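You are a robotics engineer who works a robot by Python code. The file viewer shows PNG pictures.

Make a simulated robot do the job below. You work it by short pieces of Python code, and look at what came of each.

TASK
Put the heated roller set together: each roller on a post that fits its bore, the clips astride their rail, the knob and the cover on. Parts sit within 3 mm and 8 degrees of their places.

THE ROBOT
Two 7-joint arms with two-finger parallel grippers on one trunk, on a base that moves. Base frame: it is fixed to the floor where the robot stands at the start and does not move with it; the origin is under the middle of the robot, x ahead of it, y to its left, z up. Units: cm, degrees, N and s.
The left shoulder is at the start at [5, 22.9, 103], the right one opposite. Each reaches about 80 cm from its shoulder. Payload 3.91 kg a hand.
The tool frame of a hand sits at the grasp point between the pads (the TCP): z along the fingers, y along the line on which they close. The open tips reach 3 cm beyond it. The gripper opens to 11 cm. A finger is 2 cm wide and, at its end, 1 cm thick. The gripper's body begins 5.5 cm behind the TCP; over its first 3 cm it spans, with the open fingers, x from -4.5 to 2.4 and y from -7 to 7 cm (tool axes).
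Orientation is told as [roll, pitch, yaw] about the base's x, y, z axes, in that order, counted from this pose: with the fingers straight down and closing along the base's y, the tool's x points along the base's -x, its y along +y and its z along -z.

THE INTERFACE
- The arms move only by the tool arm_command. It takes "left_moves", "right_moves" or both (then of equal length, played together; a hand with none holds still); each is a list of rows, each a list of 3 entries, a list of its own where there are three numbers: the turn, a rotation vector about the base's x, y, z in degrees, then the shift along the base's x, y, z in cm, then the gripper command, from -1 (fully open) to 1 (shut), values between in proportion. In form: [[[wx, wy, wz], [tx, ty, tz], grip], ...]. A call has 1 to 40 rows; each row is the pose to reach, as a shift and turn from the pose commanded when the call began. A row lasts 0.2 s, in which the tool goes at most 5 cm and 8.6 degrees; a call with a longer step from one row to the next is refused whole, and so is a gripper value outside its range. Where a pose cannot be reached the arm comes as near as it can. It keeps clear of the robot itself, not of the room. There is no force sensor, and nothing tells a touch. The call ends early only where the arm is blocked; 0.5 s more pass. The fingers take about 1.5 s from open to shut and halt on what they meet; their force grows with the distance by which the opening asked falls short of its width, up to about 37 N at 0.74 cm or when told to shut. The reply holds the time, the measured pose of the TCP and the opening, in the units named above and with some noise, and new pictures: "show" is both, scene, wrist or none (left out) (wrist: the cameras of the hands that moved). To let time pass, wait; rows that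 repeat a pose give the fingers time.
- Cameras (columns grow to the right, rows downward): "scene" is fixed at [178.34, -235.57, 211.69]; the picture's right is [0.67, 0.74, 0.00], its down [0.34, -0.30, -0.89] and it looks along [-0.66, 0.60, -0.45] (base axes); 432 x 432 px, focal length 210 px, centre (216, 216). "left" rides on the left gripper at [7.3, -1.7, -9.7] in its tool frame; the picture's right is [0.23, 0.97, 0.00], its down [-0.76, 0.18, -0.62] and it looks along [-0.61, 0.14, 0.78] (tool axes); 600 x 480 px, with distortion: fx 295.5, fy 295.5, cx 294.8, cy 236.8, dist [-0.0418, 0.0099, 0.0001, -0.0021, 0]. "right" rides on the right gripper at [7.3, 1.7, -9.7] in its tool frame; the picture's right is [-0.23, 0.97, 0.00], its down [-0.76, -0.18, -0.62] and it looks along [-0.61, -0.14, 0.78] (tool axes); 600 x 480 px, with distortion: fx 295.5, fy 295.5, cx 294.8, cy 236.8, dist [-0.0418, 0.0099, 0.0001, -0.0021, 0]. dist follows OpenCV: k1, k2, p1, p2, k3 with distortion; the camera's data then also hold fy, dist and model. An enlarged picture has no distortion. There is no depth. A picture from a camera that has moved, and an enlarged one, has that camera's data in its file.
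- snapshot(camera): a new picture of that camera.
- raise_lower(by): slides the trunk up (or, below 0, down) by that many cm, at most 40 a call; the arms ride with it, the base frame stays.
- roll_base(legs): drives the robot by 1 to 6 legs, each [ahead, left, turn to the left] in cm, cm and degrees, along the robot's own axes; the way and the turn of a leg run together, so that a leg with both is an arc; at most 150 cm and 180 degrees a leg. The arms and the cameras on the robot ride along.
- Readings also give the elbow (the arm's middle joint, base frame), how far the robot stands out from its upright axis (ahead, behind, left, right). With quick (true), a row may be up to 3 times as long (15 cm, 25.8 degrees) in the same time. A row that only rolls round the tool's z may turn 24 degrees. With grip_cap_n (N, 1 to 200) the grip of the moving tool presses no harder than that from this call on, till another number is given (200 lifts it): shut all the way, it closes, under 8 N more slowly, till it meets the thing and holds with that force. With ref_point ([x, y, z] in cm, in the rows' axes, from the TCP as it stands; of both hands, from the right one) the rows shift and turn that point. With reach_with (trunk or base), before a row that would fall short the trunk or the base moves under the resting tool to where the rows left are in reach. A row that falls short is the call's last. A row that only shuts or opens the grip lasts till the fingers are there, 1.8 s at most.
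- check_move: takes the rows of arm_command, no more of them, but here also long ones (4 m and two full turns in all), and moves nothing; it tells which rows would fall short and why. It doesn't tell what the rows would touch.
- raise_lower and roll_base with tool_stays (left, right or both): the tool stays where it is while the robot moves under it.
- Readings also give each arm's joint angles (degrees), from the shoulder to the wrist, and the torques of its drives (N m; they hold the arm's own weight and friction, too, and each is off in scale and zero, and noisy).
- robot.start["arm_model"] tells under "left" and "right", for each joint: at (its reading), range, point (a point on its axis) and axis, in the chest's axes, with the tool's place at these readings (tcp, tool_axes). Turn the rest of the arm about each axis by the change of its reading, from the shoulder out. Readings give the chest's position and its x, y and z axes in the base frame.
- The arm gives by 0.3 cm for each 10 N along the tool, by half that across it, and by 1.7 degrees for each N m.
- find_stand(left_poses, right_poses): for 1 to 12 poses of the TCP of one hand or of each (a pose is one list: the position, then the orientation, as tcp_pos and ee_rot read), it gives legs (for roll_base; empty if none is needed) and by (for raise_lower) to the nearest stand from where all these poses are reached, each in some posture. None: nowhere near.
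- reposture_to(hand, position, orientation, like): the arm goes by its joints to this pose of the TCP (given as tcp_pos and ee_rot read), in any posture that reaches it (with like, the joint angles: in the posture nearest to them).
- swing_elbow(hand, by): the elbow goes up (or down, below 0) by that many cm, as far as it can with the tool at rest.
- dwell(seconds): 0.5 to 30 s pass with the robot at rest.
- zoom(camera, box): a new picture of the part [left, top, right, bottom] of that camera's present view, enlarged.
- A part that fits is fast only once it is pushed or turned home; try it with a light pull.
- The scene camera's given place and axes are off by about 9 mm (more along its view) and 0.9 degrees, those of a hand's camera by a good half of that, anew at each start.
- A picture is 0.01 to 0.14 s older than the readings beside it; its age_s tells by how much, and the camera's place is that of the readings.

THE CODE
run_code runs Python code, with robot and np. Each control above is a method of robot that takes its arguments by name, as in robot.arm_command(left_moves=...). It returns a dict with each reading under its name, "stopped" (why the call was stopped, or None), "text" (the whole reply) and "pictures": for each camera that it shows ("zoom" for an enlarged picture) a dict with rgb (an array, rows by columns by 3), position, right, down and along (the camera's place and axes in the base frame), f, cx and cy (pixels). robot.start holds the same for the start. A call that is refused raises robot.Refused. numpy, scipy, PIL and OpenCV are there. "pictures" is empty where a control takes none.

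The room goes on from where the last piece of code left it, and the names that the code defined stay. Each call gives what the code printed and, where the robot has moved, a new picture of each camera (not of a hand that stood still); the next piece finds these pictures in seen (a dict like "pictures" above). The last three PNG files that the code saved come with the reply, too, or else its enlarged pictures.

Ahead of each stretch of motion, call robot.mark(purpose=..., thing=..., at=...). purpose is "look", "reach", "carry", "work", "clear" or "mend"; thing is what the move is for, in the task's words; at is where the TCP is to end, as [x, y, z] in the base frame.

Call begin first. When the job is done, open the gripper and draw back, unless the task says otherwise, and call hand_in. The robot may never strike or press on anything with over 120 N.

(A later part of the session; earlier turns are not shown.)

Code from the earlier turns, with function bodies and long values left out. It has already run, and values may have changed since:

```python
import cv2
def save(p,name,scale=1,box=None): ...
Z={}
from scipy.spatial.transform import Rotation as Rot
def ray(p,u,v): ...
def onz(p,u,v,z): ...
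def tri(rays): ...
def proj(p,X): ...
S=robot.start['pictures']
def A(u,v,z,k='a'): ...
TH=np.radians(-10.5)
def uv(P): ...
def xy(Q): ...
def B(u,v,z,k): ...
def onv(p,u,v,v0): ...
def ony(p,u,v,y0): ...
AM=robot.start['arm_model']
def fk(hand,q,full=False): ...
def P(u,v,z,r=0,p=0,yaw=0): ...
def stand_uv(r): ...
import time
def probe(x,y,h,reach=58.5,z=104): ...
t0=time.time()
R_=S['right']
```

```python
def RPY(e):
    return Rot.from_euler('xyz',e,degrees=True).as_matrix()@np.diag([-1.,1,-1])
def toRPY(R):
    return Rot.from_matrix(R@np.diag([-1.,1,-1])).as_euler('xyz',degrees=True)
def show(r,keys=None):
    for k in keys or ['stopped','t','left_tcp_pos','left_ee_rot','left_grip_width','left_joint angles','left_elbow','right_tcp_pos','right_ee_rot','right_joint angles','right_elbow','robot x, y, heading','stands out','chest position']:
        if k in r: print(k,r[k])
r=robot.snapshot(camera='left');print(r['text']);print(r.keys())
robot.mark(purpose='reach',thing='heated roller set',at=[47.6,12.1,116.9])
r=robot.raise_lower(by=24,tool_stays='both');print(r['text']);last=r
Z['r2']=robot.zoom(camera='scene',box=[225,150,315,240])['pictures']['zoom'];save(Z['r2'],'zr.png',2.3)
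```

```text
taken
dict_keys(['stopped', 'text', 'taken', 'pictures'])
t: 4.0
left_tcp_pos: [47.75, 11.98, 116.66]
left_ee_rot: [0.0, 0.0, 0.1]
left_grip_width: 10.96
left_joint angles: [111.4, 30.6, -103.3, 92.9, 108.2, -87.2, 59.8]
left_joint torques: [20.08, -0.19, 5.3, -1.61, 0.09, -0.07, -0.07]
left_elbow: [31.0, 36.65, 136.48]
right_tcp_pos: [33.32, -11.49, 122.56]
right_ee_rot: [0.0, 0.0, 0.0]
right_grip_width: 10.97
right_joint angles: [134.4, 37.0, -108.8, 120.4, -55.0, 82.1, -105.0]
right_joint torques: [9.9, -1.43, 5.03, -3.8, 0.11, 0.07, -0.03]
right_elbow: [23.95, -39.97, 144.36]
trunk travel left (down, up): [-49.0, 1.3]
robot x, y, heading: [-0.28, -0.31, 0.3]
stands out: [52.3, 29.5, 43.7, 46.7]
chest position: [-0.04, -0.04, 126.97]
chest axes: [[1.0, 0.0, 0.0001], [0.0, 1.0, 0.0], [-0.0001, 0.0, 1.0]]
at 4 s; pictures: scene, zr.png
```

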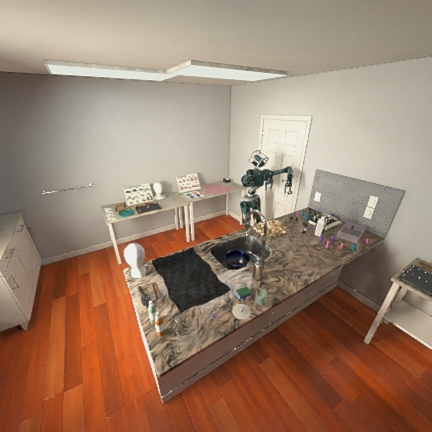

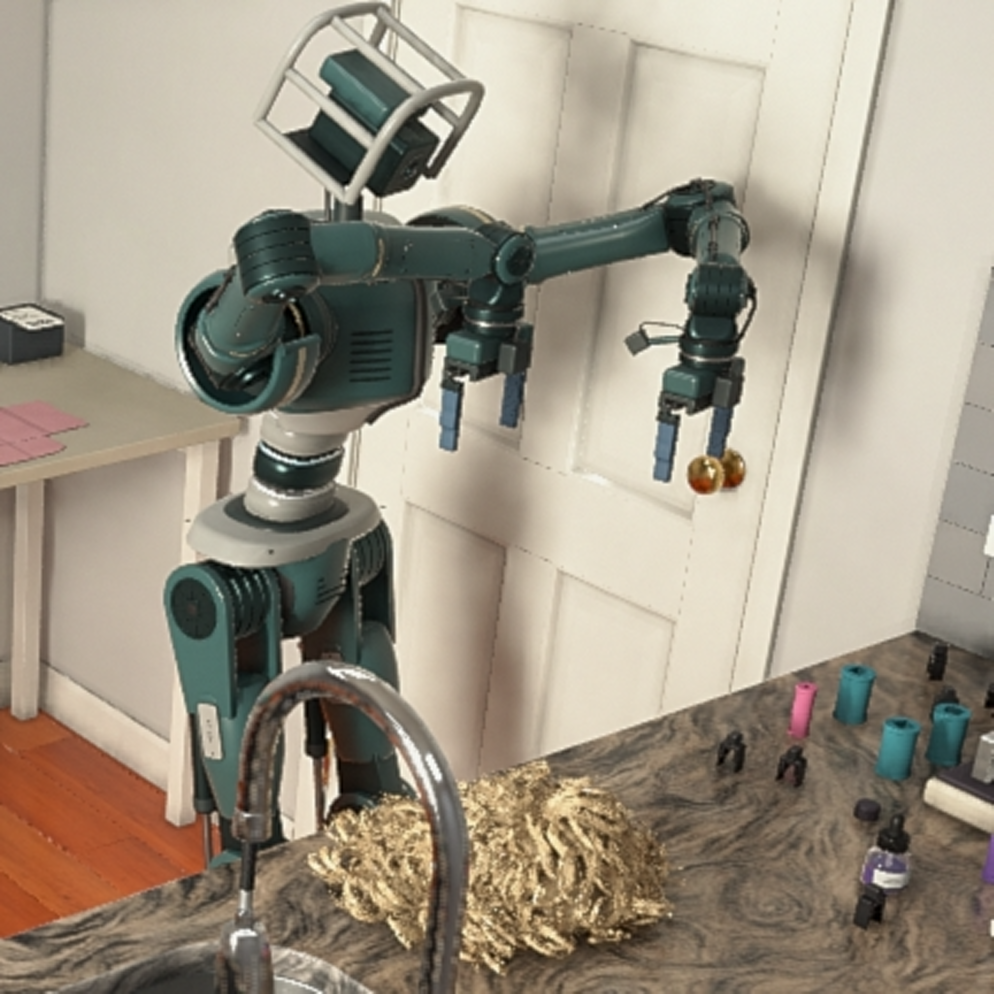

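```python
robot.mark(purpose='look',thing='the gap between the base and the counter',at=[33.3,-11.5,122.6])
r=robot.arm_command(right_moves=[[[0,a,0],[0,0,0],-1] for a in (6,13,20,24)],show='wrist');show(r);last=r
pr=r['pictures']['right'];save(pr,'r.png',1.6)
```

```text
stopped None
t 5.3
left_tcp_pos [47.68, 11.9, 116.85]
left_ee_rot [0.0, 0.0, 0.1]
left_grip_width 10.96
left_joint angles [111.4, 30.6, -103.3, 92.9, 108.2, -87.2, 59.8]
left_elbow [30.98, 37.29, 136.86]
right_tcp_pos [33.16, -11.73, 122.65]
right_ee_rot [-0.1, 24.0, 0.1]
right_joint angles [125.7, 33.3, -109.2, 106.1, -39.4, 94.0, -114.1]
right_elbow [27.4, -38.32, 142.3]
robot x, y, heading [-0.28, -0.31, 0.3]
stands out [52.3, 29.5, 43.7, 44.9]
chest position [-0.03, -0.06, 127.02]
at 5 s; pictures: scene, right, r.png
```

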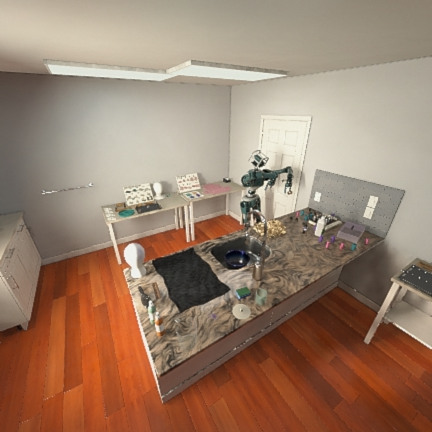

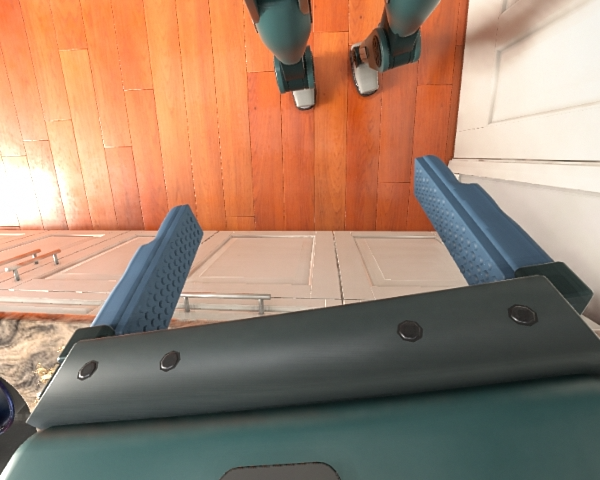

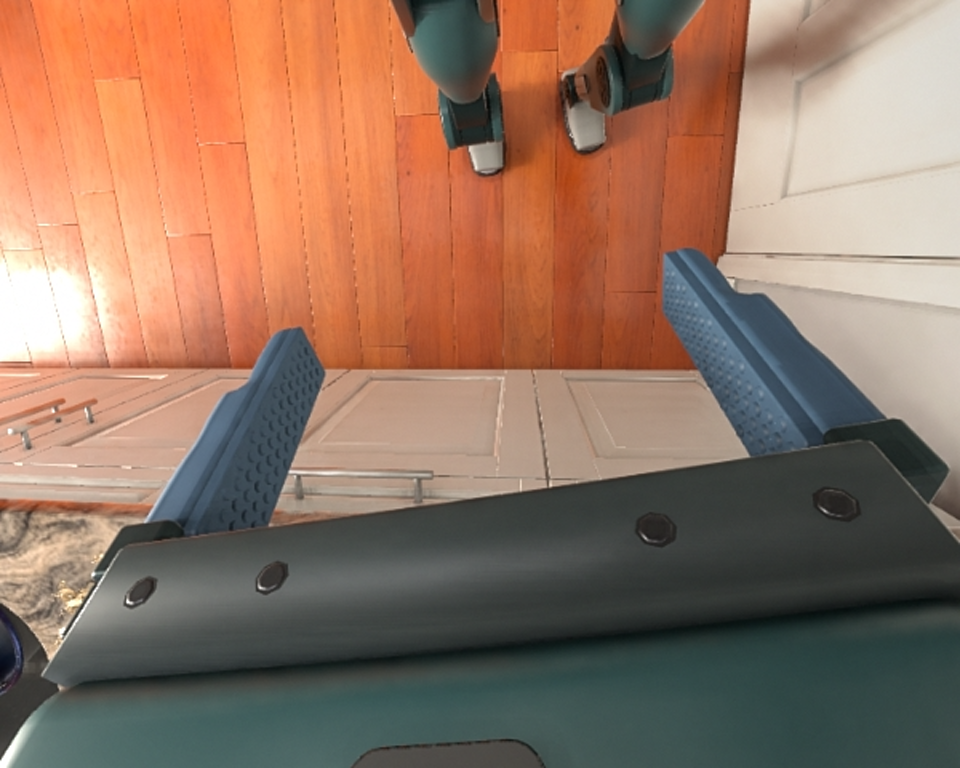

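```python
for n,p,z in [('toeR',(304,110),2),('toeL',(368,96),2),('toeR out',(293,100),2),('toeL out',(379,88),2),('kneeR',(296,93),45),('kneeL',(402,67),45),('kneeL out',(421,50),45),('kneeR out',(274,70),45)]:
    print(n,np.round(onz(pr,*p,z),1))
print('cab bottom',[np.round(uv(onz(pr,*p,z)),1) for p in [(320,231)] for z in (0,5,10)])
print('handle',tri([ray(pr,262,297),ray(S['right'],246,205)]),uv(tri([ray(pr,262,297),ray(S['right'],246,205)])[0]))
print('wall base',[np.round(uv(onz(pr,*p,0)),1) for p in [(468,10),(455,150)]])
```

```text
toeR [  9.7 -14.3   2. ]
toeL [10.1 12.4  2. ]
toeR out [  4.8 -18.    2. ]
toeL out [ 8.  17.2  2. ]
kneeR [ 11.5 -14.2  45. ]
kneeL [11.4 15.1 45. ]
kneeL out [ 8.4 20.5 45. ]
kneeR out [  4.3 -18.9  45. ]
cab bottom [array([64.9, -6.1,  0. ]), array([63.7, -6. ,  5. ]), array([62.5, -5.9, 10. ])]
handle (array([ 51.10072496, -24.63937161,  88.56120116]), [0.0676534561939657, 0.06765345619396047]) [ 54.73520743 -14.91441559  88.56120116]
wall base [array([-22.5,  51.7,   0. ]), array([29.7, 51.5,  0. ])]
at 5 s; pictures: none, as the robot has not moved
```

```python
for h in (0,-30):
    for x,y in [(30,-30),(30,-45),(37.5,7.5),(37.5,0),(37.5,-7.5),(45,0)]:
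        print(h,(x,y),probe(x,y,h,54,z=107))
for pose in [P(100,20,103),P(107,20,103),P(107,34.5,103)]:
    r=robot.find_stand(left_poses=[pose]);print(stand_uv(r))
```

```text
0 (30, -30) (array([ 35., -24.]), None)
0 (30, -45) (array([ 37.7, -38.8]), None)
0 (37.5, 7.5) (array([35.5, 14.2]), None)
0 (37.5, 0) (array([36.9,  6.8]), None)
0 (37.5, -7.5) (array([38.2, -0.5]), None)
0 (45, 0) (array([44.2,  8.2]), None)
-30 (30, -30) (array([ 35., -24.]), (array([ 30.3, -40.1]), -19.5, 0.0, [[22.5, -45.0, 0.0], [0.0, 0.0, -30.0]]))
-30 (30, -45) (array([ 37.7, -38.8]), None)
-30 (37.5, 7.5) (array([35.5, 14.2]), (array([30.9, -1.9]), -19.5, 0.0, [[30.0, -7.5, 0.0], [0.0, 0.0, -30.0]]))
-30 (37.5, 0) (array([36.9,  6.8]), (array([30.9, -1.9]), -19.5, 0.0, [[30.0, -7.5, 0.0], [0.0, 0.0, -30.0]]))
-30 (37.5, -7.5) (array([38.2, -0.5]), None)
-30 (45, 0) (array([44.2,  8.2]), None)
(array([30.9, -1.9]), -49.5, 0.0, [[30.0, -7.5, 0.0], [0.0, 0.0, -60.0]])
(array([30.9, -1.9]), -49.5, 0.0, [[30.0, -7.5, 0.0], [0.0, 0.0, -60.0]])
None
at 5 s; pictures: scene
```

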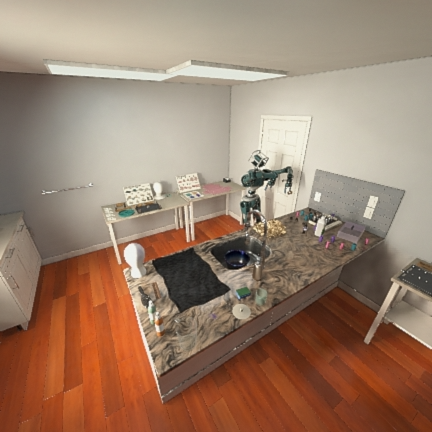

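```python
def jac(hand,q):
    p,Rm,pts,axs=fk(hand,q,True)
    J=np.zeros((6,7))
    for i in range(7):
        J[:3,i]=np.cross(axs[i],p-pts[i]);J[3:,i]=axs[i]
    return p,Rm,J,pts
def ik(hand,q,p,Rm,it=40,lam=0.3,W=None):
    q=np.array(q,float);rg=np.array(AM[hand]['range'])
    for _ in range(it):
        p0,R0,J,pts=jac(hand,q)
        e=np.r_[p-p0,20*Rot.from_matrix(Rm@R0.T).as_rotvec()]
        if np.linalg.norm(e)<0.01:break
        J=J.copy();J[3:]*=20
        w=np.ones(7) if W is None else np.array(W,float)
        for k in range(3):
            dq=w*(J.T@np.linalg.solve((J*w)@J.T+lam**2*np.eye(6),e))
            dq=np.degrees(dq);m=np.abs(dq).max()
            if m>8:dq*=8/m
            bad=((q+dq<rg[:,0])|(q+dq>rg[:,1]))&(w>0)
            if not bad.any():break
            w=w.copy();w[bad]=0
        q=np.clip(q+dq,rg[:,0],rg[:,1])
    p0,R0=fk(hand,q)
    return q,np.linalg.norm(p-p0),np.degrees(np.linalg.norm(Rot.from_matrix(Rm@R0.T).as_rotvec()))
for hand,obs in(('left',[111.4,30.6,-103.3,92.9,108.2,-87.2,59.8]),('right',[134.4,37,-108.8,120.4,-55,82.1,-105])):
    q=np.array(AM[hand]['at']);p,Rm=fk(hand,q)
    for k in range(1,25): q,e,a=ik(hand,q,p-[0,0,k],Rm)
    print(hand,np.round(q,1),obs,np.round(fk(hand,q,True)[2][3],1),np.round(fk(hand,obs,True)[2][3],1), np.round(fk(hand,obs)[0],2))
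q=np.array([134.4,37,-108.8,120.4,-55,82.1,-105]);p,Rm=fk('right',q)
for k in range(1,25): q,e,a=ik('right',q,p,Rot.from_rotvec([0,np.radians(k),0]).as_matrix()@Rm)
print(np.round(q,1),[125.7,33.3,-109.2,106.1,-39.4,94.0,-114.1])
```

```text
left [ 111.4   30.6 -103.3   92.9  108.2  -87.2   59.8] [111.4, 30.6, -103.3, 92.9, 108.2, -87.2, 59.8] [30.9 37.   9.7] [30.9 37.   9.7] [ 47.71  12.07 -10.18]
right [ 134.4   37.  -108.7  120.4  -55.1   82.1 -105. ] [134.4, 37, -108.8, 120.4, -55, 82.1, -105] [ 23.9 -40.1  17.6] [ 24.  -40.   17.7] [ 33.27 -11.62  -4.33]
[ 125.7   33.2 -109.4  106.   -39.3   93.9 -114.2] [125.7, 33.3, -109.2, 106.1, -39.4, 94.0, -114.1]
at 5 s; pictures: none, as the robot has not moved
```

```python
for n,p in dict(sq11=(498,352),rd12=(541,336),fl13=(580,319),sq14=(620,300),fl24=(677,328),sq33=(703,370),rd34=(740,354)).items(): print(n,B(*p,94.3,'a'))
def Rz(a): return Rot.from_rotvec([0,0,np.radians(a)]).as_matrix()
def toolR(yaw,tilt=0,side=0):
    # yaw in the counter frame; tilt>0: fingers point ahead, away from the camera
    return Rz(yaw)@Rot.from_rotvec([0,-np.radians(tilt),0]).as_matrix()@Rot.from_rotvec([np.radians(side),0,0]).as_matrix()@np.diag([-1.,1,-1])
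def sim(hand,q,stand,poses,n=8,verbose=False):
    u0,v0,h,zc=stand;C=np.array([u0,v0,zc]);Rb=Rz(h)
    q=np.array(q,float);out=[];rg=np.array(AM[hand]['range'])
    for p,Rm in poses:
        p1=Rb.T@(np.array(p,float)-C);R1=Rb.T@Rm;p0,R0=fk(hand,q)
        w=Rot.from_matrix(R1@R0.T).as_rotvec();emax=0;vmax=-99;zmin=999;mg=999;q0=q.copy()
        m=max(2,int(np.linalg.norm(p1-p0)/3),int(np.degrees(np.linalg.norm(w))/6))
        for k in range(1,m+1):
            q,e,a=ik(hand,q,p0+(p1-p0)*k/m,Rot.from_rotvec(w*k/m).as_matrix()@R0)
            el=Rb@fk(hand,q,True)[2][3]+C
            emax=max(emax,e,a/3);vmax=max(vmax,el[1]);zmin=min(zmin,el[2]);mg=min(mg,np.min(np.minimum(q-rg[:,0],rg[:,1]-q)))
        out.append((emax,vmax,zmin,mg,np.abs(q-q0).max()))
        if verbose: print(np.round(p,0),np.round(q),'err %.1f elbow'%emax,np.round(el),'mg %.0f'%mg)
    return q,np.array(out)
seq=[]
def pp(a,b,ya,yb,t=0,za=98.5,zb=102):
    return [([*a,110],toolR(ya,t)),([*a,za],toolR(ya,t)),([*a,110],toolR(ya,t)),([*b,111],toolR(yb,t)),([*b,zb],toolR(yb,t)),([*b,111],toolR(yb,t))]
seq+=[([78,15,118],toolR(0,10))]
seq+=pp((70.5,12),(93,20),0,10)+pp((70.8,20.3),(93,31),20,0)+pp((82.4,13),(93,15),0,0)+pp((83,20.8),(99,15),0,0)+pp((103,2),(93,26),0,10,15)+pp((96.6,44),(99,31),45,20,15)
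for c,ur in zip([(68.7,38.8),(78.7,36),(77.3,28.6),(71.8,-1.1),(77.8,1.7),(101,-15)],(93,95.6,98.2,101,103.5,106)): seq+=pp(c,(ur,34.5),0,0,0 if ur<100 else 18,96,103)
seq+=pp((87,2.6),(109,36),0,20,25,94,98)
q0=last['left_joint angles']
for st in [(31,-2,-25,127),(31,-2,-35,127),(31,-2,-45,127),(31,-6,-45,127),(31,-2,-55,127)]:
    q,o=sim('left',q0,st,seq)
    print(st,'err',o[:,0].max().round(1),'elbow v',o[:,1].max().round(1),'zmin',o[:,2].min().round(1),'margin',o[:,3].min().round(1),'travel',o[:,4].sum().round())
q,o=sim('left',q0,(31,-2,-35,127),seq,verbose=True)
```

```text
sq11 [92.2 14.1 94.3]
rd12 [92.2 19.9 94.3]
fl13 [92.  25.7 94.3]
sq14 [91.6 32.  94.3]
fl24 [97.5 31.3 94.3]
sq33 [103.3  26.1  94.3]
rd34 [103.2  31.5  94.3]
(31, -2, -25, 127) err 0.0 elbow v 46.6 zmin 114.7 margin 0.4 travel 2335.0
(31, -2, -35, 127) err 0.9 elbow v 44.6 zmin 117.8 margin 0.4 travel 2387.0
(31, -2, -45, 127) err 4.1 elbow v 41.2 zmin 118.2 margin 0.1 travel 2706.0
(31, -6, -45, 127) err 4.3 elbow v 37.7 zmin 116.9 margin 0.1 travel 2788.0
(31, -2, -55, 127) err 7.9 elbow v 37.6 zmin 120.8 margin 0.0 travel 2843.0
[ 78  15 118] [ 131.  100. -105.  133.   93. -110.   68.] err 0.0 elbow [ 64.  40. 125.] mg 5
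[ 70.  12. 110.] [ 91.  98. -86. 141.  96. -94.  78.] err 0.9 elbow [ 64.  41. 127.] mg 3
[70. 12. 98.] [  77.   96. -103.  141.   70.  -73.   83.] err 0.0 elbow [ 65.  40. 127.] mg 2
[ 70.  12. 110.] [ 70. 100. -66. 143.  96. -90.  79.] err 0.3 elbow [ 63.  41. 129.] mg 1
[ 93  20 111] [ 70.  87. -64.  92.  89. -96.  49.] err 0.0 elbow [ 69.  37. 127.] mg 7
[ 93  20 102] [ 62.  87. -71.  91.  88. -81.  49.] err 0.0 elbow [ 69.  37. 126.] mg 27
[ 93  20 111] [ 70.  87. -64.  92.  89. -96.  49.] err 0.0 elbow [ 69.  37. 127.] mg 19
[ 71.  20. 110.] [ 70. 122. -71. 142.  97. -82.  77.] err 0.0 elbow [ 53.  44. 133.] mg 2
[71. 20. 98.] [ 62. 113. -93. 139.  74. -63.  84.] err 0.0 elbow [ 57.  43. 132.] mg 2
[ 71.  20. 110.] [ 70. 122. -72. 142.  97. -83.  77.] err 0.0 elbow [ 53.  44. 133.] mg 2
[ 93  31 111] [ 68.  98. -66.  84.  93. -92.  22.] err 0.0 elbow [ 64.  40. 129.] mg 8
[ 93  31 102] [ 62.  96. -77.  83.  95. -76.  22.] err 0.0 elbow [ 65.  40. 128.] mg 31
[ 93  31 111] [ 69.  98. -67.  84.  93. -93.  22.] err 0.0 elbow [ 64.  40. 129.] mg 22
[ 82.  13. 110.] [ 69.  92. -66. 119.  92. -93.  63.] err 0.0 elbow [ 67.  39. 127.] mg 22
[82. 13. 98.] [ 58.  89. -77. 117.  81. -74.  64.] err 0.0 elbow [ 68.  38. 126.] mg 25
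[ 82.  13. 110.] [ 69.  92. -66. 119.  92. -93.  63.] err 0.0 elbow [ 67.  39. 127.] mg 22
[ 93  15 111] [ 72.  81. -64.  93.  88. -98.  46.] err 0.0 elbow [ 71.  35. 126.] mg 17
[ 93  15 102] [ 63.  81. -70.  92.  86. -84.  46.] err 0.0 elbow [ 71.  35. 124.] mg 24
[ 93  15 111] [ 72.  81. -64.  93.  88. -98.  46.] err 0.0 elbow [ 71.  35. 126.] mg 17
[ 83.  21. 110.] [ 67. 104. -68. 117.  95. -88.  48.] err 0.0 elbow [ 62.  42. 130.] mg 20
[83. 21. 98.] [ 59. 100. -82. 114.  86. -68.  50.] err 0.0 elbow [ 64.  41. 129.] mg 27
[ 83.  21. 110.] [ 68. 104. -68. 117.  95. -88.  48.] err 0.0 elbow [ 62.  42. 130.] mg 27
[ 99  15 111] [  74.   71.  -62.   75.   82. -101.   36.] err 0.0 elbow [ 74.  31. 125.] mg 14
[ 99  15 102] [ 64.  71. -65.  74.  82. -88.  36.] err 0.0 elbow [ 74.  31. 123.] mg 21
[ 99  15 111] [  74.   71.  -62.   75.   82. -101.   36.] err 0.0 elbow [ 74.  31. 125.] mg 14
[103   2 110] [ 76.  56. -65.  74.  67. -91.  49.] err 0.0 elbow [ 78.  23. 123.] mg 17
[103.   2.  98.] [ 65.  54. -68.  70.  64. -77.  50.] err 0.0 elbow [ 77.  23. 119.] mg 29
[103   2 110] [ 76.  56. -65.  74.  67. -91.  49.] err 0.0 elbow [ 78.  23. 123.] mg 24
[ 93  26 111] [ 65. 102. -65. 102.  84. -79.  47.] err 0.0 elbow [ 63.  41. 130.] mg 24
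[ 93  26 102] [ 59. 100. -76. 101.  80. -63.  51.] err 0.0 elbow [ 64.  41. 129.] mg 42
[ 93  26 111] [ 65. 102. -66. 102.  84. -79.  47.] err 0.0 elbow [ 63.  41. 130.] mg 36
[ 97.  44. 110.] [ 63. 101. -68.  70.  85. -78.  51.] err 0.0 elbow [ 63.  41. 130.] mg 37
[97. 44. 98.] [ 58.  96. -84.  67.  91. -58.  54.] err 0.0 elbow [ 65.  40. 128.] mg 44
[ 97.  44. 110.] [ 64. 101. -69.  70.  84. -78.  51.] err 0.0 elbow [ 63.  41. 129.] mg 37
[ 99  31 111] [ 66.  94. -64.  82.  81. -82.  44.] err 0.0 elbow [ 66.  39. 128.] mg 33
[ 99  31 102] [ 59.  92. -73.  81.  82. -66.  47.] err 0.0 elbow [ 67.  39. 127.] mg 41
[ 99  31 111] [ 67.  94. -64.  82.  81. -82.  44.] err 0.0 elbow [ 66.  39. 128.] mg 33
[ 69.  39. 110.] [ 78. 147. -85. 124.  97. -83.  12.] err 0.0 elbow [ 39.  43. 132.] mg 0
[69. 39. 96.] [  85.  140. -114.  119.   80.  -65.   16.] err 0.0 elbow [ 42.  44. 128.] mg 1
[ 69.  39. 110.] [ 78. 147. -85. 124.  97. -83.  12.] err 0.0 elbow [ 39.  43. 132.] mg 0
[ 93.  34. 111.] [ 73.  99. -71.  80.  92. -93.  16.] err 0.0 elbow [ 64.  41. 129.] mg 7
[ 93.  34. 103.] [ 68.  98. -81.  79.  96. -78.  16.] err 0.0 elbow [ 64.  41. 128.] mg 30
[ 93.  34. 111.] [ 73.  99. -71.  80.  92. -93.  16.] err 0.0 elbow [ 64.  41. 129.] mg 22
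[ 79.  36. 110.] [ 74. 126. -80. 111.  98. -84.  20.] err 0.0 elbow [ 50.  44. 132.] mg 21
[79. 36. 96.] [  74.  118. -105.  107.   89.  -60.   23.] err 0.0 elbow [ 54.  44. 130.] mg 22
[ 79.  36. 110.] [ 74. 126. -80. 111.  98. -84.  20.] err 0.0 elbow [ 50.  45. 132.] mg 21
[ 96.  34. 111.] [ 72.  94. -68.  72.  90. -94.  13.] err 0.0 elbow [ 66.  39. 128.] mg 21
[ 96.  34. 103.] [ 66.  93. -78.  71.  95. -79.  13.] err 0.0 elbow [ 66.  39. 127.] mg 28
[ 96.  34. 111.] [ 73.  94. -69.  72.  90. -94.  13.] err 0.0 elbow [ 66.  39. 128.] mg 21
[ 77.  29. 110.] [ 73. 123. -77. 123.  97. -84.  36.] err 0.0 elbow [ 52.  44. 132.] mg 21
[77. 29. 96.] [  69.  114. -101.  118.   83.  -59.   40.] err 0.0 elbow [ 56.  44. 131.] mg 21
[ 77.  29. 110.] [ 73. 123. -77. 123.  97. -84.  36.] err 0.0 elbow [ 52.  44. 132.] mg 21
[ 98.  34. 111.] [ 73.  88. -66.  63.  86. -96.  10.] err 0.0 elbow [ 68.  37. 127.] mg 19
[ 98.  34. 103.] [ 65.  88. -74.  62.  93. -82.   9.] err 0.0 elbow [ 69.  37. 126.] mg 26
[ 98.  34. 111.] [ 73.  88. -66.  63.  86. -96.  10.] err 0.0 elbow [ 68.  37. 127.] mg 19
[ 72.  -1. 110.] [  74.   62.  -70.  143.   73. -106.  110.] err 0.0 elbow [ 76.  27. 123.] mg 1
[72. -1. 96.] [ 56.  61. -85. 136.  44. -91. 111.] err 0.0 elbow [ 75.  27. 118.] mg 1
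[ 72.  -1. 110.] [  73.   62.  -69.  143.   73. -106.  110.] err 0.0 elbow [ 76.  27. 123.] mg 1
[101.  34. 111.] [ 70.  95. -69.  74.  87. -74.  14.] err 0.0 elbow [ 66.  40. 128.] mg 1
[101.  34. 103.] [ 64.  94. -78.  73.  91. -60.  15.] err 0.0 elbow [ 66.  39. 127.] mg 48
[101.  34. 111.] [ 70.  95. -69.  74.  87. -75.  14.] err 0.0 elbow [ 66.  40. 128.] mg 40
[ 78.   2. 110.] [ 71.  72. -67. 136.  72. -99.  95.] err 0.0 elbow [ 74.  31. 124.] mg 8
[78.  2. 96.] [ 55.  70. -80. 130.  48. -82.  99.] err 0.0 elbow [ 73.  31. 120.] mg 8
[ 78.   2. 110.] [ 71.  72. -67. 136.  72. -99.  95.] err 0.0 elbow [ 74.  31. 124.] mg 8
[104.  34. 111.] [ 70.  90. -66.  65.  85. -76.  11.] err 0.0 elbow [ 68.  38. 127.] mg 10
[104.  34. 103.] [ 62.  88. -73.  64.  91. -62.  11.] err 0.0 elbow [ 68.  38. 126.] mg 46
[104.  34. 111.] [ 70.  90. -66.  65.  85. -76.  11.] err 0.0 elbow [ 68.  38. 127.] mg 39
[101 -15 110] [ 82.  31. -71.  59.  61. -90.  59.] err 0.0 elbow [ 79.  10. 124.] mg 24
[101 -15  96] [ 70.  28. -74.  52.  56. -75.  60.] err 0.0 elbow [ 78.   9. 118.] mg 28
[101 -15 110] [ 82.  31. -71.  59.  61. -90.  59.] err 0.0 elbow [ 79.  10. 124.] mg 25
[106.  34. 111.] [ 72.  83. -63.  55.  81. -78.   6.] err 0.0 elbow [ 70.  36. 126.] mg 24
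[106.  34. 103.] [ 62.  82. -69.  54.  89. -65.   7.] err 0.0 elbow [ 70.  36. 125.] mg 44
[106.  34. 111.] [ 72.  83. -64.  55.  81. -78.   6.] err 0.0 elbow [ 70.  36. 126.] mg 37
[ 87.   3. 110.] [ 70.  73. -67. 123.  62. -93.  81.] err 0.0 elbow [ 73.  32. 124.] mg 21
[87.  3. 94.] [ 53.  69. -78. 115.  43. -73.  89.] err 0.0 elbow [ 73.  31. 120.] mg 22
[ 87.   3. 110.] [ 70.  73. -67. 123.  62. -93.  81.] err 0.0 elbow [ 73.  32. 124.] mg 21
[109  36 111] [ 72.  80. -63.  52.  70. -73.  27.] err 0.0 elbow [ 72.  34. 126.] mg 23
[109  36  98] [ 57.  75. -69.  45.  80. -54.  29.] err 0.0 elbow [ 72.  33. 122.] mg 43
[109  36 111] [ 73.  80. -64.  52.  71. -73.  27.] err 0.0 elbow [ 72.  34. 126.] mg 42
at 5 s; pictures: none, as the robot has not moved
```

```python
def arc_leg(cur,tgt):
    # cur,tgt: (x,y,heading) in the base frame; constant-twist leg
    d=Rz(-cur[2])[:2,:2]@(np.array(tgt[:2])-np.array(cur[:2]));t=tgt[2]-cur[2];th=np.radians(t)
    if abs(th)<1e-6: return [float(d[0]),float(d[1]),0.0]
    V=np.array([[np.sin(th),-(1-np.cos(th))],[1-np.cos(th),np.sin(th)]])/th
    a=np.linalg.solve(V,d);return [float(a[0]),float(a[1]),float(t)]
tg=xy([31,-9,0]);leg=arc_leg((0,0,0),(tg[0],tg[1],-42.5));print(tg,leg)
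robot.mark(purpose='reach',thing='heated roller set',at=[float(x) for x in xy([77.8,-24.1,116.7])])
r=robot.roll_base(legs=[leg]);print(r['text']);last=r
print(uv(r['chest position']))
pl=robot.snapshot(camera='left')['pictures']['left'];save(pl,'l.png',1.5)
```

```text
[ 28.84078241 -14.49859546   0.        ] [32.88338310503802, -3.131098804817237, -42.5]
t: 8.0
left_tcp_pos: [71.76, -37.78, 116.7]
left_ee_rot: [0.0, 0.0, -42.5]
left_grip_width: 10.96
left_joint angles: [111.4, 30.6, -103.3, 92.9, 108.2, -87.2, 59.8]
left_joint torques: [19.71, 0.15, 5.26, -1.63, 0.06, 0.04, -0.06]
left_elbow: [76.37, -7.94, 136.62]
right_tcp_pos: [45.09, -45.38, 122.75]
right_ee_rot: [0.0, 23.9, -42.6]
right_grip_width: 10.97
right_joint angles: [125.7, 33.3, -109.2, 106.1, -39.5, 94.0, -114.0]
right_joint torques: [11.58, -1.11, 5.27, -2.92, 0.35, 0.22, 0.0]
right_elbow: [22.53, -61.14, 142.12]
trunk travel left (down, up): [-49.0, 1.3]
robot x, y, heading: [28.62, -14.31, -42.7]
stands out: [52.4, 29.5, 43.7, 44.9]
chest position: [28.58, -14.41, 126.97]
chest axes: [[0.7365, -0.6764, -0.0004], [0.6764, 0.7365, 0.0001], [0.0002, -0.0004, 1.0]]
[ 30.72743918  -8.9604119  126.97      ]
at 8 s; pictures: scene, right, left, l.png
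```

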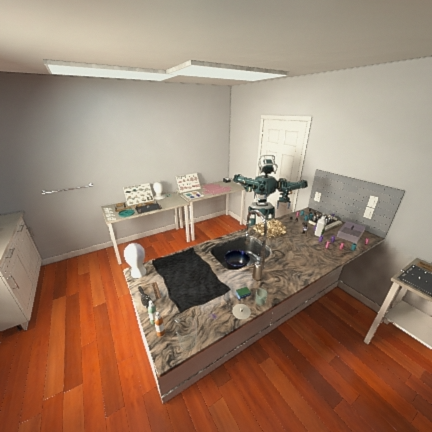

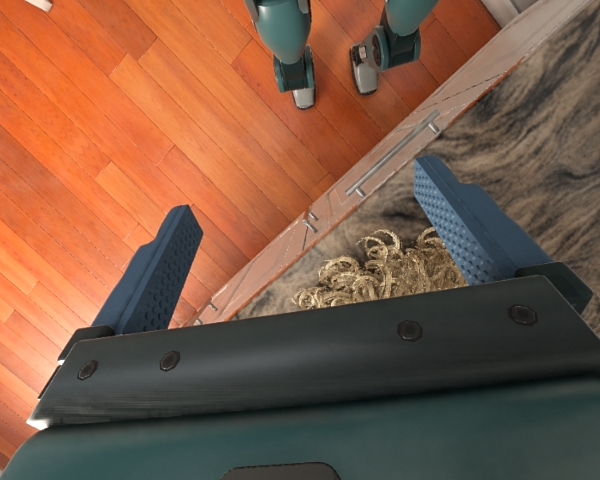

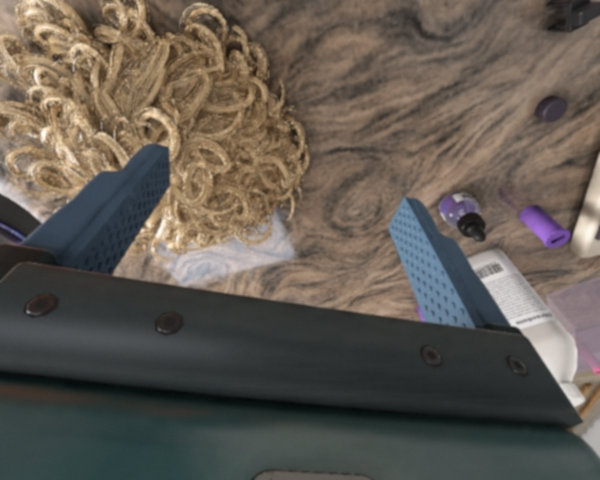

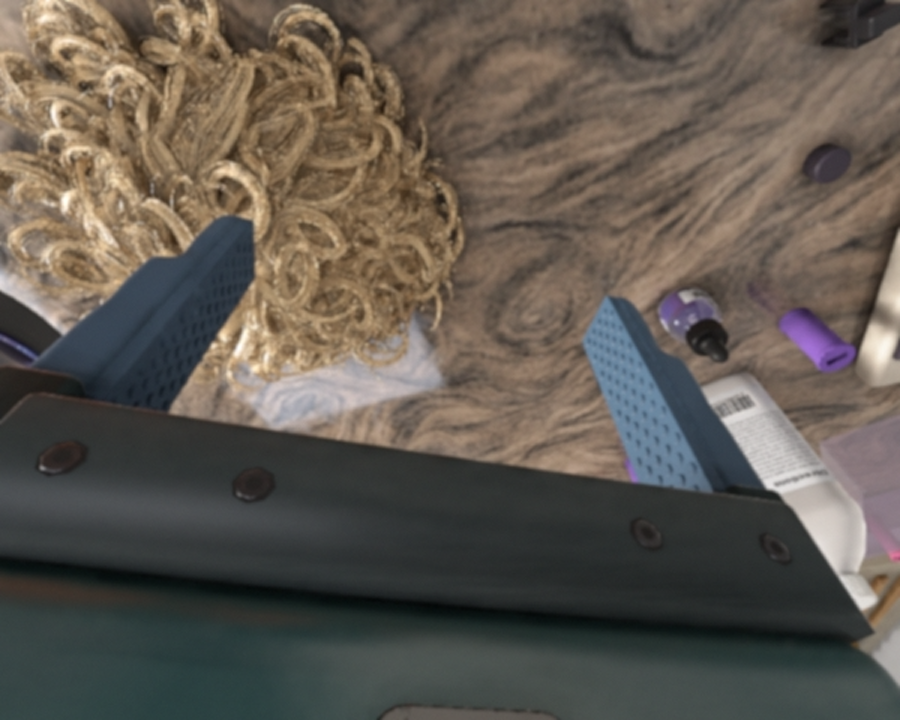

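```python
def camR(p): return np.stack([p['right'],p['down'],p['along']],1)
def orth(M):
    U,_,Vt=np.linalg.svd(M);return U@Vt
def mosaic(cam='left',box=(0,0,600,432),nx=3,ny=3,verbose=False):
    l,t,r_,b=box;w=(r_-l)/nx;h=(b-t)/ny;tiles=[]
    for j in range(ny):
        for i in range(nx):
            bx=[max(0,l+i*w-6),max(0,t+j*h-6),min(600,l+(i+1)*w+6),min(480,t+(j+1)*h+6)]
            tiles.append(robot.zoom(camera=cam,box=[int(round(x)) for x in bx])['pictures']['zoom'])
    f=float(np.median([p['f'] for p in tiles]))
    x0=min(-p['cx']/p['f'] for p in tiles);x1=max((p['rgb'].shape[1]-p['cx'])/p['f'] for p in tiles)
    y0=min(-p['cy']/p['f'] for p in tiles);y1=max((p['rgb'].shape[0]-p['cy'])/p['f'] for p in tiles)
    W,H=int((x1-x0)*f),int((y1-y0)*f);cx,cy=-x0*f,-y0*f
    acc=np.zeros((H,W,3),np.float32);ws=np.zeros((H,W),np.float32)
    for p in tiles:
        s_=f/p['f'];hh,ww=p['rgb'].shape[:2]
        # cx,cy count from the picture's corner; array indices from the first pixel's centre
        M=np.array([[s_,0,cx-0.5-s_*(p['cx']-0.5)],[0,s_,cy-0.5-s_*(p['cy']-0.5)]])
        wx=np.minimum(np.arange(ww),np.arange(ww)[::-1]).clip(0,25)/25.;wy=np.minimum(np.arange(hh),np.arange(hh)[::-1]).clip(0,25)/25.
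        wt=cv2.warpAffine((np.outer(wy,wx)+1e-4).astype(np.float32),M,(W,H))
        acc+=cv2.warpAffine(p['rgb'].astype(np.float32),M,(W,H),flags=cv2.INTER_CUBIC,borderMode=cv2.BORDER_REPLICATE)*wt[...,None];ws+=wt
        if verbose: print(p['rgb'].shape,p['f'],p['cx'],p['cy'],p['position'],p['along'],p['right'],p.get('fy'))
    img=(acc/np.maximum(ws,1e-9)[...,None]).clip(0,255).astype(np.uint8)
    R=orth(np.mean([camR(p) for p in tiles],0))
    return dict(rgb=img,f=f,cx=cx-0.5,cy=cy-0.5,position=np.mean([p['position'] for p in tiles],0),right=R[:,0],down=R[:,1],along=R[:,2],cam=cam)
t0=time.time();m=mosaic(verbose=True);print(time.time()-t0,m['rgb'].shape)
save(m,'m.png')
V=[m]
```

```text
(479, 600, 3) 819.6 847.3 702.1 [ 65.17 -33.98 126.35] [ 0.5433 -0.3066 -0.7815] [ 0.4898  0.8718 -0.0014] None
(479, 600, 3) 812.7 283.1 694.8 [ 65.17 -33.98 126.35] [ 0.5433 -0.3066 -0.7815] [ 0.4898  0.8718 -0.0014] None
(479, 600, 3) 799.7 -271.5 694.8 [ 65.17 -33.98 126.35] [ 0.5433 -0.3066 -0.7815] [ 0.4898  0.8718 -0.0014] None
(479, 600, 3) 826.2 848.6 299.5 [ 65.17 -33.98 126.35] [ 0.5433 -0.3066 -0.7815] [ 0.4898  0.8718 -0.0014] None
(479, 600, 3) 828.2 284.1 298.5 [ 65.17 -33.98 126.35] [ 0.5433 -0.3066 -0.7815] [ 0.4898  0.8718 -0.0014] None
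(479, 600, 3) 807.6 -273.3 298.7 [ 65.17 -33.98 126.35] [ 0.5433 -0.3066 -0.7815] [ 0.4898  0.8718 -0.0014] None
(479, 600, 3) 820.9 847.2 -113.7 [ 65.17 -33.98 126.35] [ 0.5433 -0.3066 -0.7815] [ 0.4898  0.8718 -0.0014] None
(479, 600, 3) 817.9 283.5 -108.6 [ 65.17 -33.98 126.35] [ 0.5433 -0.3066 -0.7815] [ 0.4898  0.8718 -0.0014] None
(479, 600, 3) 801.0 -271.0 -108.5 [ 65.17 -33.98 126.35] [ 0.5433 -0.3066 -0.7815] [ 0.4898  0.8718 -0.0014] None
9.914057970046997 (1310, 1736, 3)
at 8 s; pictures: m.png
```

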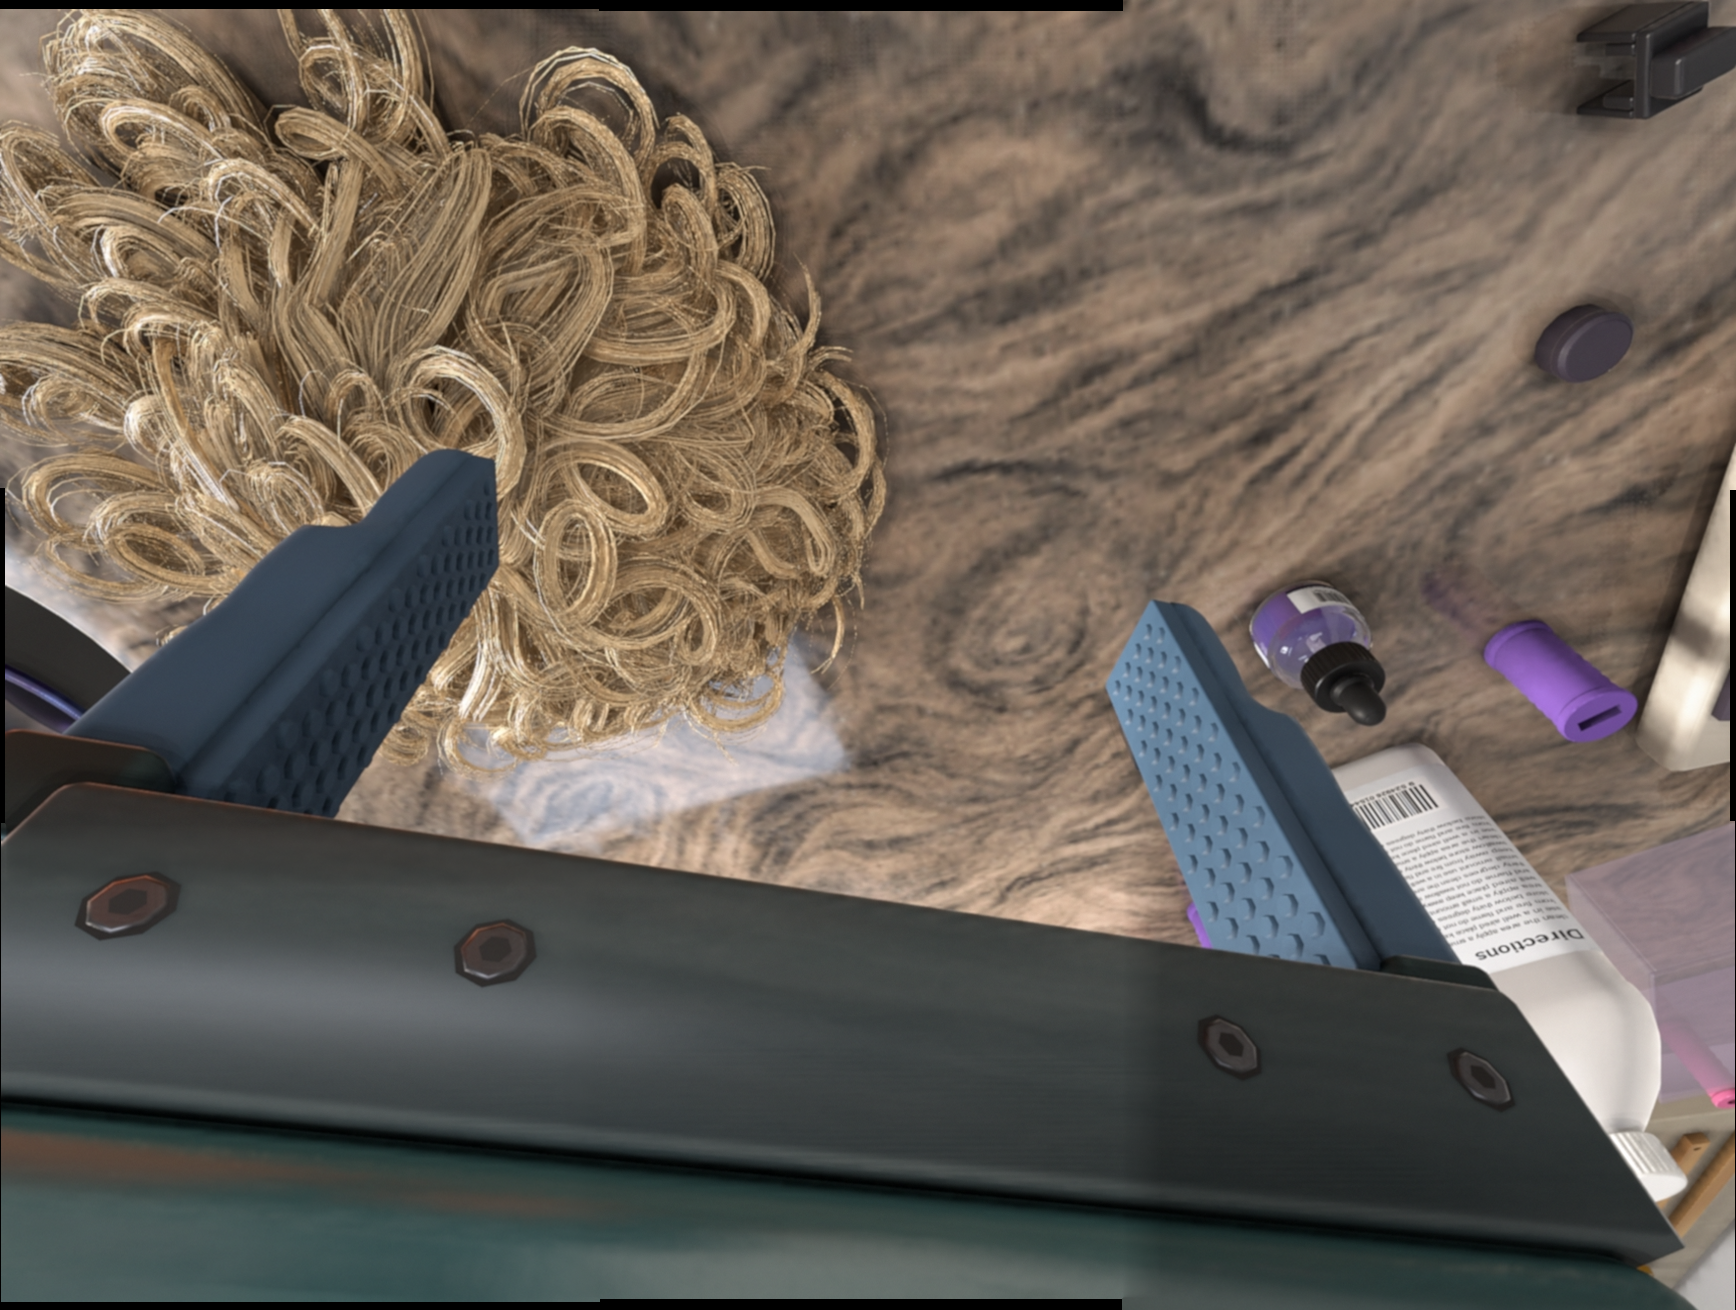

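```python
RC=Rz(np.degrees(TH))   # counter frame -> base frame
def cam_uv(p):
    q=dict(p)
    for k in('position','right','down','along'): q[k]=RC.T@np.array(p[k],float)
    return q
def tcp(r,hand='left'): return RC.T@np.array(r[hand+'_tcp_pos']),RC.T@RPY(r[hand+'_ee_rot'])
def stand_of(r):
    c=uv(r['chest position']);ax=np.array(r['chest axes'][0]);return (c[0],c[1],np.degrees(np.arctan2(ax[1],ax[0])-TH),c[2])
def fk_world(r,hand='left'):
    st=stand_of(r);p,Rm=fk(hand,r[hand+'_joint angles']);return Rz(st[2])@p+[st[0],st[1],st[3]],Rz(st[2])@Rm
cmd={};grip={'left':-1.,'right':-1.}
def resync(r,hand):
    p,Rm=tcp(r,hand);p2,R2=fk_world(r,hand);cmd[hand]=((p+p2)/2,orth(Rm+R2))
for h in('left','right'): resync(last,h)
def G(width): return float(np.clip(1-2*width/11.,-1,1))
def plan(hand,wps,vmax=4.2,wmax=7.5,blend=3.0,acc=1.6,endv=0.0):
    """wps: list of (pos,R[,grip[,speed]]); corners rounded; returns poses, one for each 0.2 s"""
    P_=[cmd[hand][0]]+[np.array(w[0],float) for w in wps];Rs=[cmd[hand][1]]+[w[1] for w in wps]
    gs=[grip[hand]];vs=[]
    for w in wps:
        gs.append(w[2] if len(w)>2 and w[2] is not None else gs[-1]);vs.append(w[3] if len(w)>3 else vmax)
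    L=[max(np.linalg.norm(P_[i+1]-P_[i]),np.degrees(Rot.from_matrix(Rs[i+1]@Rs[i].T).magnitude())*vmax/wmax,1e-3) for i in range(len(wps))]
    cum=np.r_[0,np.cumsum(L)]
    def raw(s_):
        i=int(np.clip(np.searchsorted(cum,s_,side='right')-1,0,len(L)-1));a=np.clip((s_-cum[i])/L[i],0,1)
        w=Rot.from_matrix(Rs[i+1]@Rs[i].T).as_rotvec()
        return P_[i]+(P_[i+1]-P_[i])*a,Rot.from_rotvec(w*a).as_matrix()@Rs[i],gs[i]+(gs[i+1]-gs[i])*a,vs[i]
    def at(s_):
        for i in range(1,len(L)):
            b=min(blend,L[i-1]*.45,L[i]*.45)
            if abs(s_-cum[i])<b:
                t=(s_-cum[i]+b)/(2*b);p0,R0,_,_=raw(cum[i]-b);p2,R2,_,_=raw(cum[i]+b)
                p=(1-t)**2*p0+2*t*(1-t)*P_[i]+t*t*p2
                w=(1-t)**2*Rot.from_matrix(R0@Rs[i].T).as_rotvec()+t*t*Rot.from_matrix(R2@Rs[i].T).as_rotvec()
                return p,Rot.from_rotvec(w).as_matrix()@Rs[i],raw(s_)[2]
        return raw(s_)[:3]
    N=400;ss=np.linspace(0,cum[-1],N+1);ds=ss[1]
    v=np.array([raw(x)[3] for x in ss],float);v[0]=min(v[0],.5);v[-1]=min(v[-1],.4)
    for k in range(1,N+1): v[k]=min(v[k],np.sqrt(v[k-1]**2+2*acc*ds))
    for k in range(N-1,-1,-1): v[k]=min(v[k],np.sqrt(v[k+1]**2+2*acc*ds))
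    T=np.r_[0,np.cumsum(ds/((v[1:]+v[:-1])/2))];n=max(1,int(np.ceil(T[-1])))
    return [at(np.interp(T[-1]*k/n,T,ss)) for k in range(1,n+1)]
def predict(hand,poses,r=None):
    r=r or last;st=stand_of(r);C=np.array([st[0],st[1],st[3]]);Rb=Rz(st[2]);q=np.array(r[hand+'_joint angles'],float)
    rg=np.array(AM[hand]['range']);E=[];els=[];mg=[]
    for p,Rm,*_ in poses:
        q,e,a=ik(hand,q,Rb.T@(p-C),Rb.T@Rm);E.append(max(e,a/3));els.append(Rb@fk(hand,q,True)[2][3]+C);mg.append(np.minimum(q-rg[:,0],rg[:,1]-q))
    els=np.array(els);mg=np.array(mg).min(0)
    return dict(err=round(max(E),2),elbow_v=round(els[:,1].max(),1),elbow_z=round(els[:,2].min(),1),margin=mg.round(0),q=q.round(1),n=len(poses))
def rows_of(hand,poses):
    p0,R0=cmd[hand]
    return [[[float(x) for x in np.degrees(RC@Rot.from_matrix(Rm@R0.T).as_rotvec())],[float(x) for x in RC@(p-p0)],float(g)] for p,Rm,g in poses]
LOG=[]
def run(hand,poses,force=False,**kw):
    global last
    pr=predict(hand,poses)
    if not force and (pr['err']>0.1 or pr['elbow_v']>40.5): print('NOT RUN',pr);raise RuntimeError('plan')
    r=robot.arm_command(**{hand+'_moves':rows_of(hand,poses)},**kw);last=r
    cmd[hand]=(poses[-1][0].copy(),poses[-1][1].copy());grip[hand]=poses[-1][2]
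    p,Rm=tcp(r,hand);dp=p-cmd[hand][0];dw=np.degrees(Rot.from_matrix(Rm@cmd[hand][1].T).as_rotvec())
    print('t',r['t'],'rows',len(poses),'tcp',p.round(2),'dp',dp.round(2),'dw',dw.round(1),'grip',r[hand+'_grip_width'],'q',r[hand+'_joint angles'],'elbow',uv(r[hand+'_elbow']).round(0),'stopped',r['stopped'])
    LOG.append((hand,cmd[hand],r))
    return r
def go(hand,wps,force=False,plan_kw={},**kw): return run(hand,plan(hand,wps,**plan_kw),force,**kw)
def mark(purpose,thing,p): robot.mark(purpose=purpose,thing=thing,at=[round(float(x),1) for x in RC@np.array(p,float)])
def view(hand='left',name=None,box=(0,0,600,336),nx=3,ny=2):
    m=cam_uv(mosaic(hand,box,nx,ny));m['tcp']=tcp(last,hand);m['fk']=fk_world(last,hand);m['cmd']=cmd[hand];m['width']=last[hand+'_grip_width'];m['id']=len(V);V.append(m)
    if name: save(m,name)
    return m
V[0]=cam_uv(V[0]);V[0].update(tcp=tcp(last),fk=fk_world(last),cmd=cmd['left'],width=10.96,id=0)
w1=([84,6,119],toolR(12,14))
print(predict('left',plan('left',[w1])),predict('left',plan('left',[w1,([74,20,119],toolR(0,0))])))
mark('reach','rollers',w1[0])
go('left',[w1])
m=view(name='m.png')
```

```text
{'err': np.float64(0.0), 'elbow_v': np.float64(31.4), 'elbow_z': np.float64(129.7), 'margin': array([41., 56., 36., 24., 56., 14., 94.]), 'q': array([ 129. ,   83.8, -110.3,  119.6,   88.8, -101.4,   77.6]), 'n': 10} {'err': np.float64(0.0), 'elbow_v': np.float64(38.1), 'elbow_z': np.float64(123.7), 'margin': array([36., 33., 36., 18., 56.,  0., 94.]), 'q': array([ 102.7,  113.6,  -74.9,  125.5,  102. , -114.6,   45.9]), 'n': 14}
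t 10.3 rows 10 tcp [ 84.19   6.13 119.22] dp [0.19 0.13 0.22] dw [-0.3 -0.1  0. ] grip 10.96 q [123.4, 84.0, -104.2, 119.2, 88.4, -101.8, 77.2] elbow [ 67.  31. 130.] stopped None
at 10 s; pictures: scene, left, m.png
```

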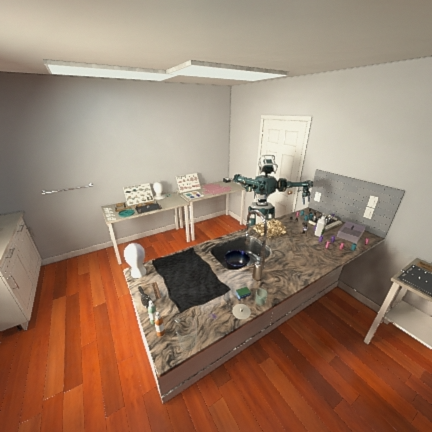

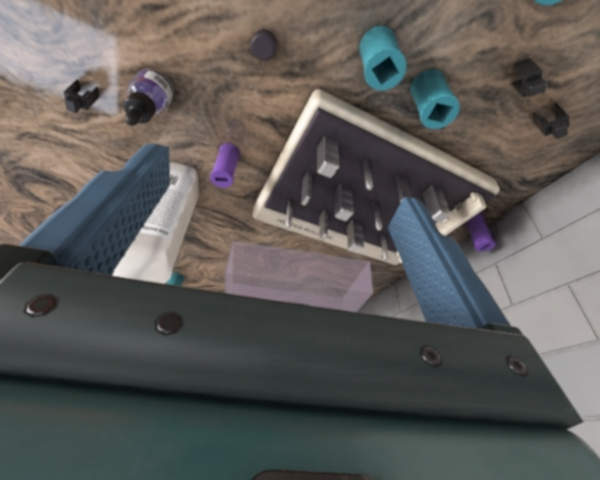

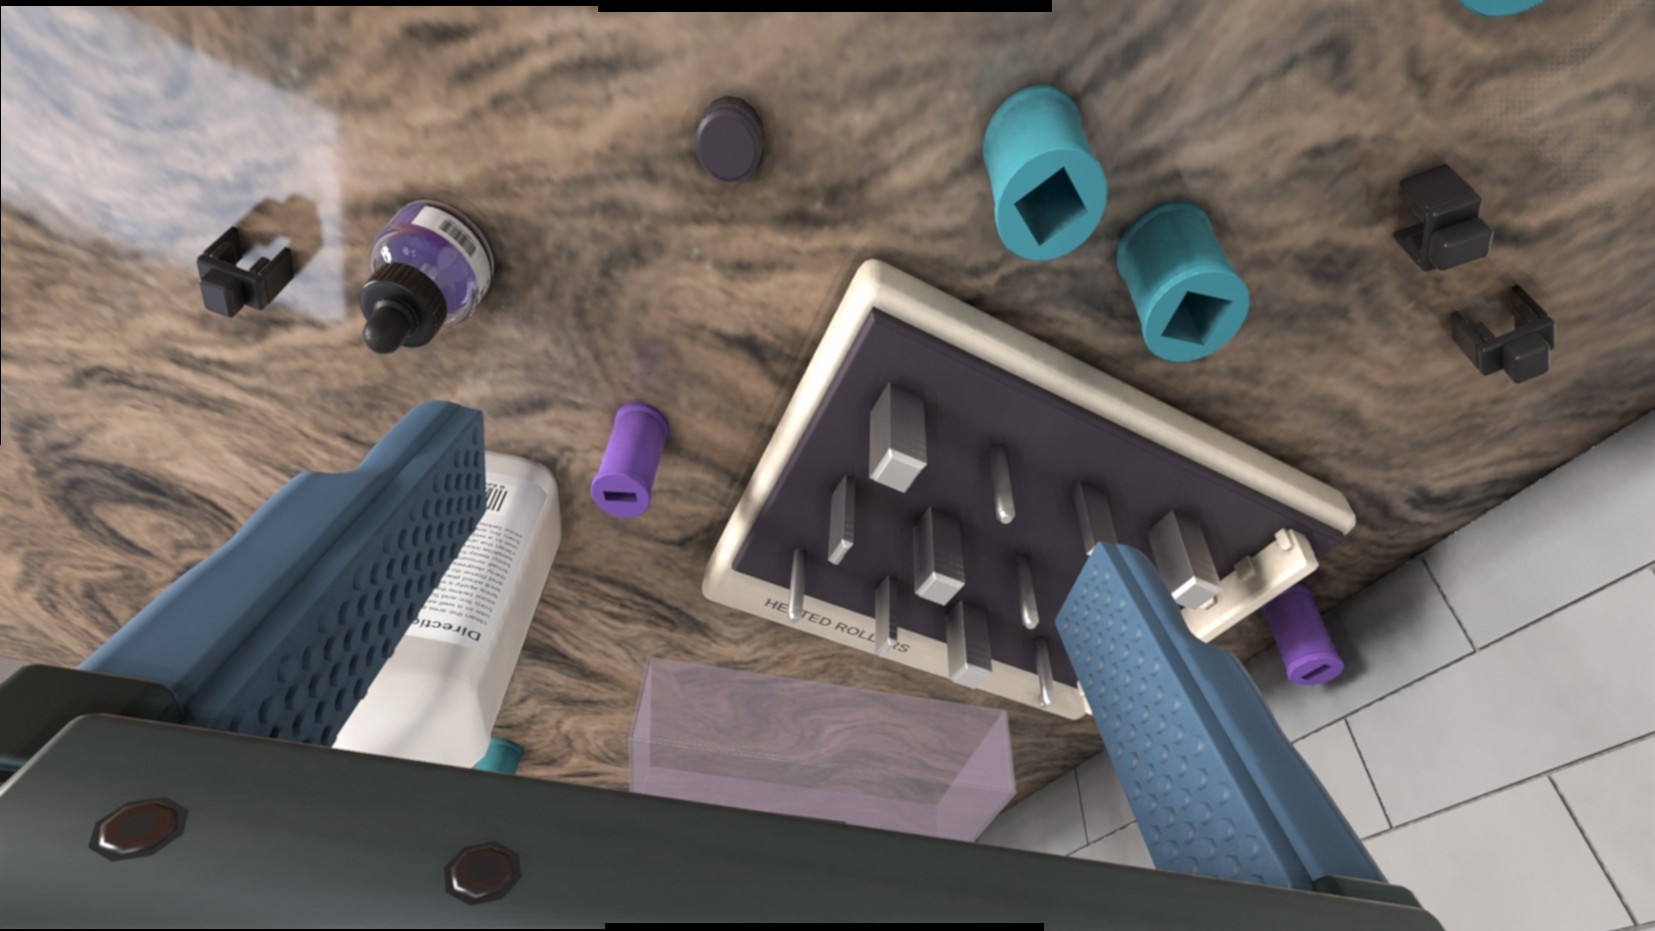

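```python
def zm(box,name=None,hand='left',sc=1):
    p=cam_uv(robot.zoom(camera=hand,box=[int(round(b)) for b in box])['pictures']['zoom']);p['cx']-=.5;p['cy']-=.5
    if name: save(p,name,sc)
    return p
V[1]['z']=[cam_uv(mosaic('left',(240,80,520,280),3,3))]
save(V[1]['z'][0],'m.png');print(V[1]['z'][0]['rgb'].shape,V[1]['z'][0]['f'])
V[1]['z'].append(zm([490,45,590,145],'c.png',sc=1.6))
V[1]['z'].append(zm([35,55,135,135],'d.png',sc=1.6))
```

```text
(1251, 1671, 3) 1637.8
at 10 s; pictures: m.png, c.png, d.png
```

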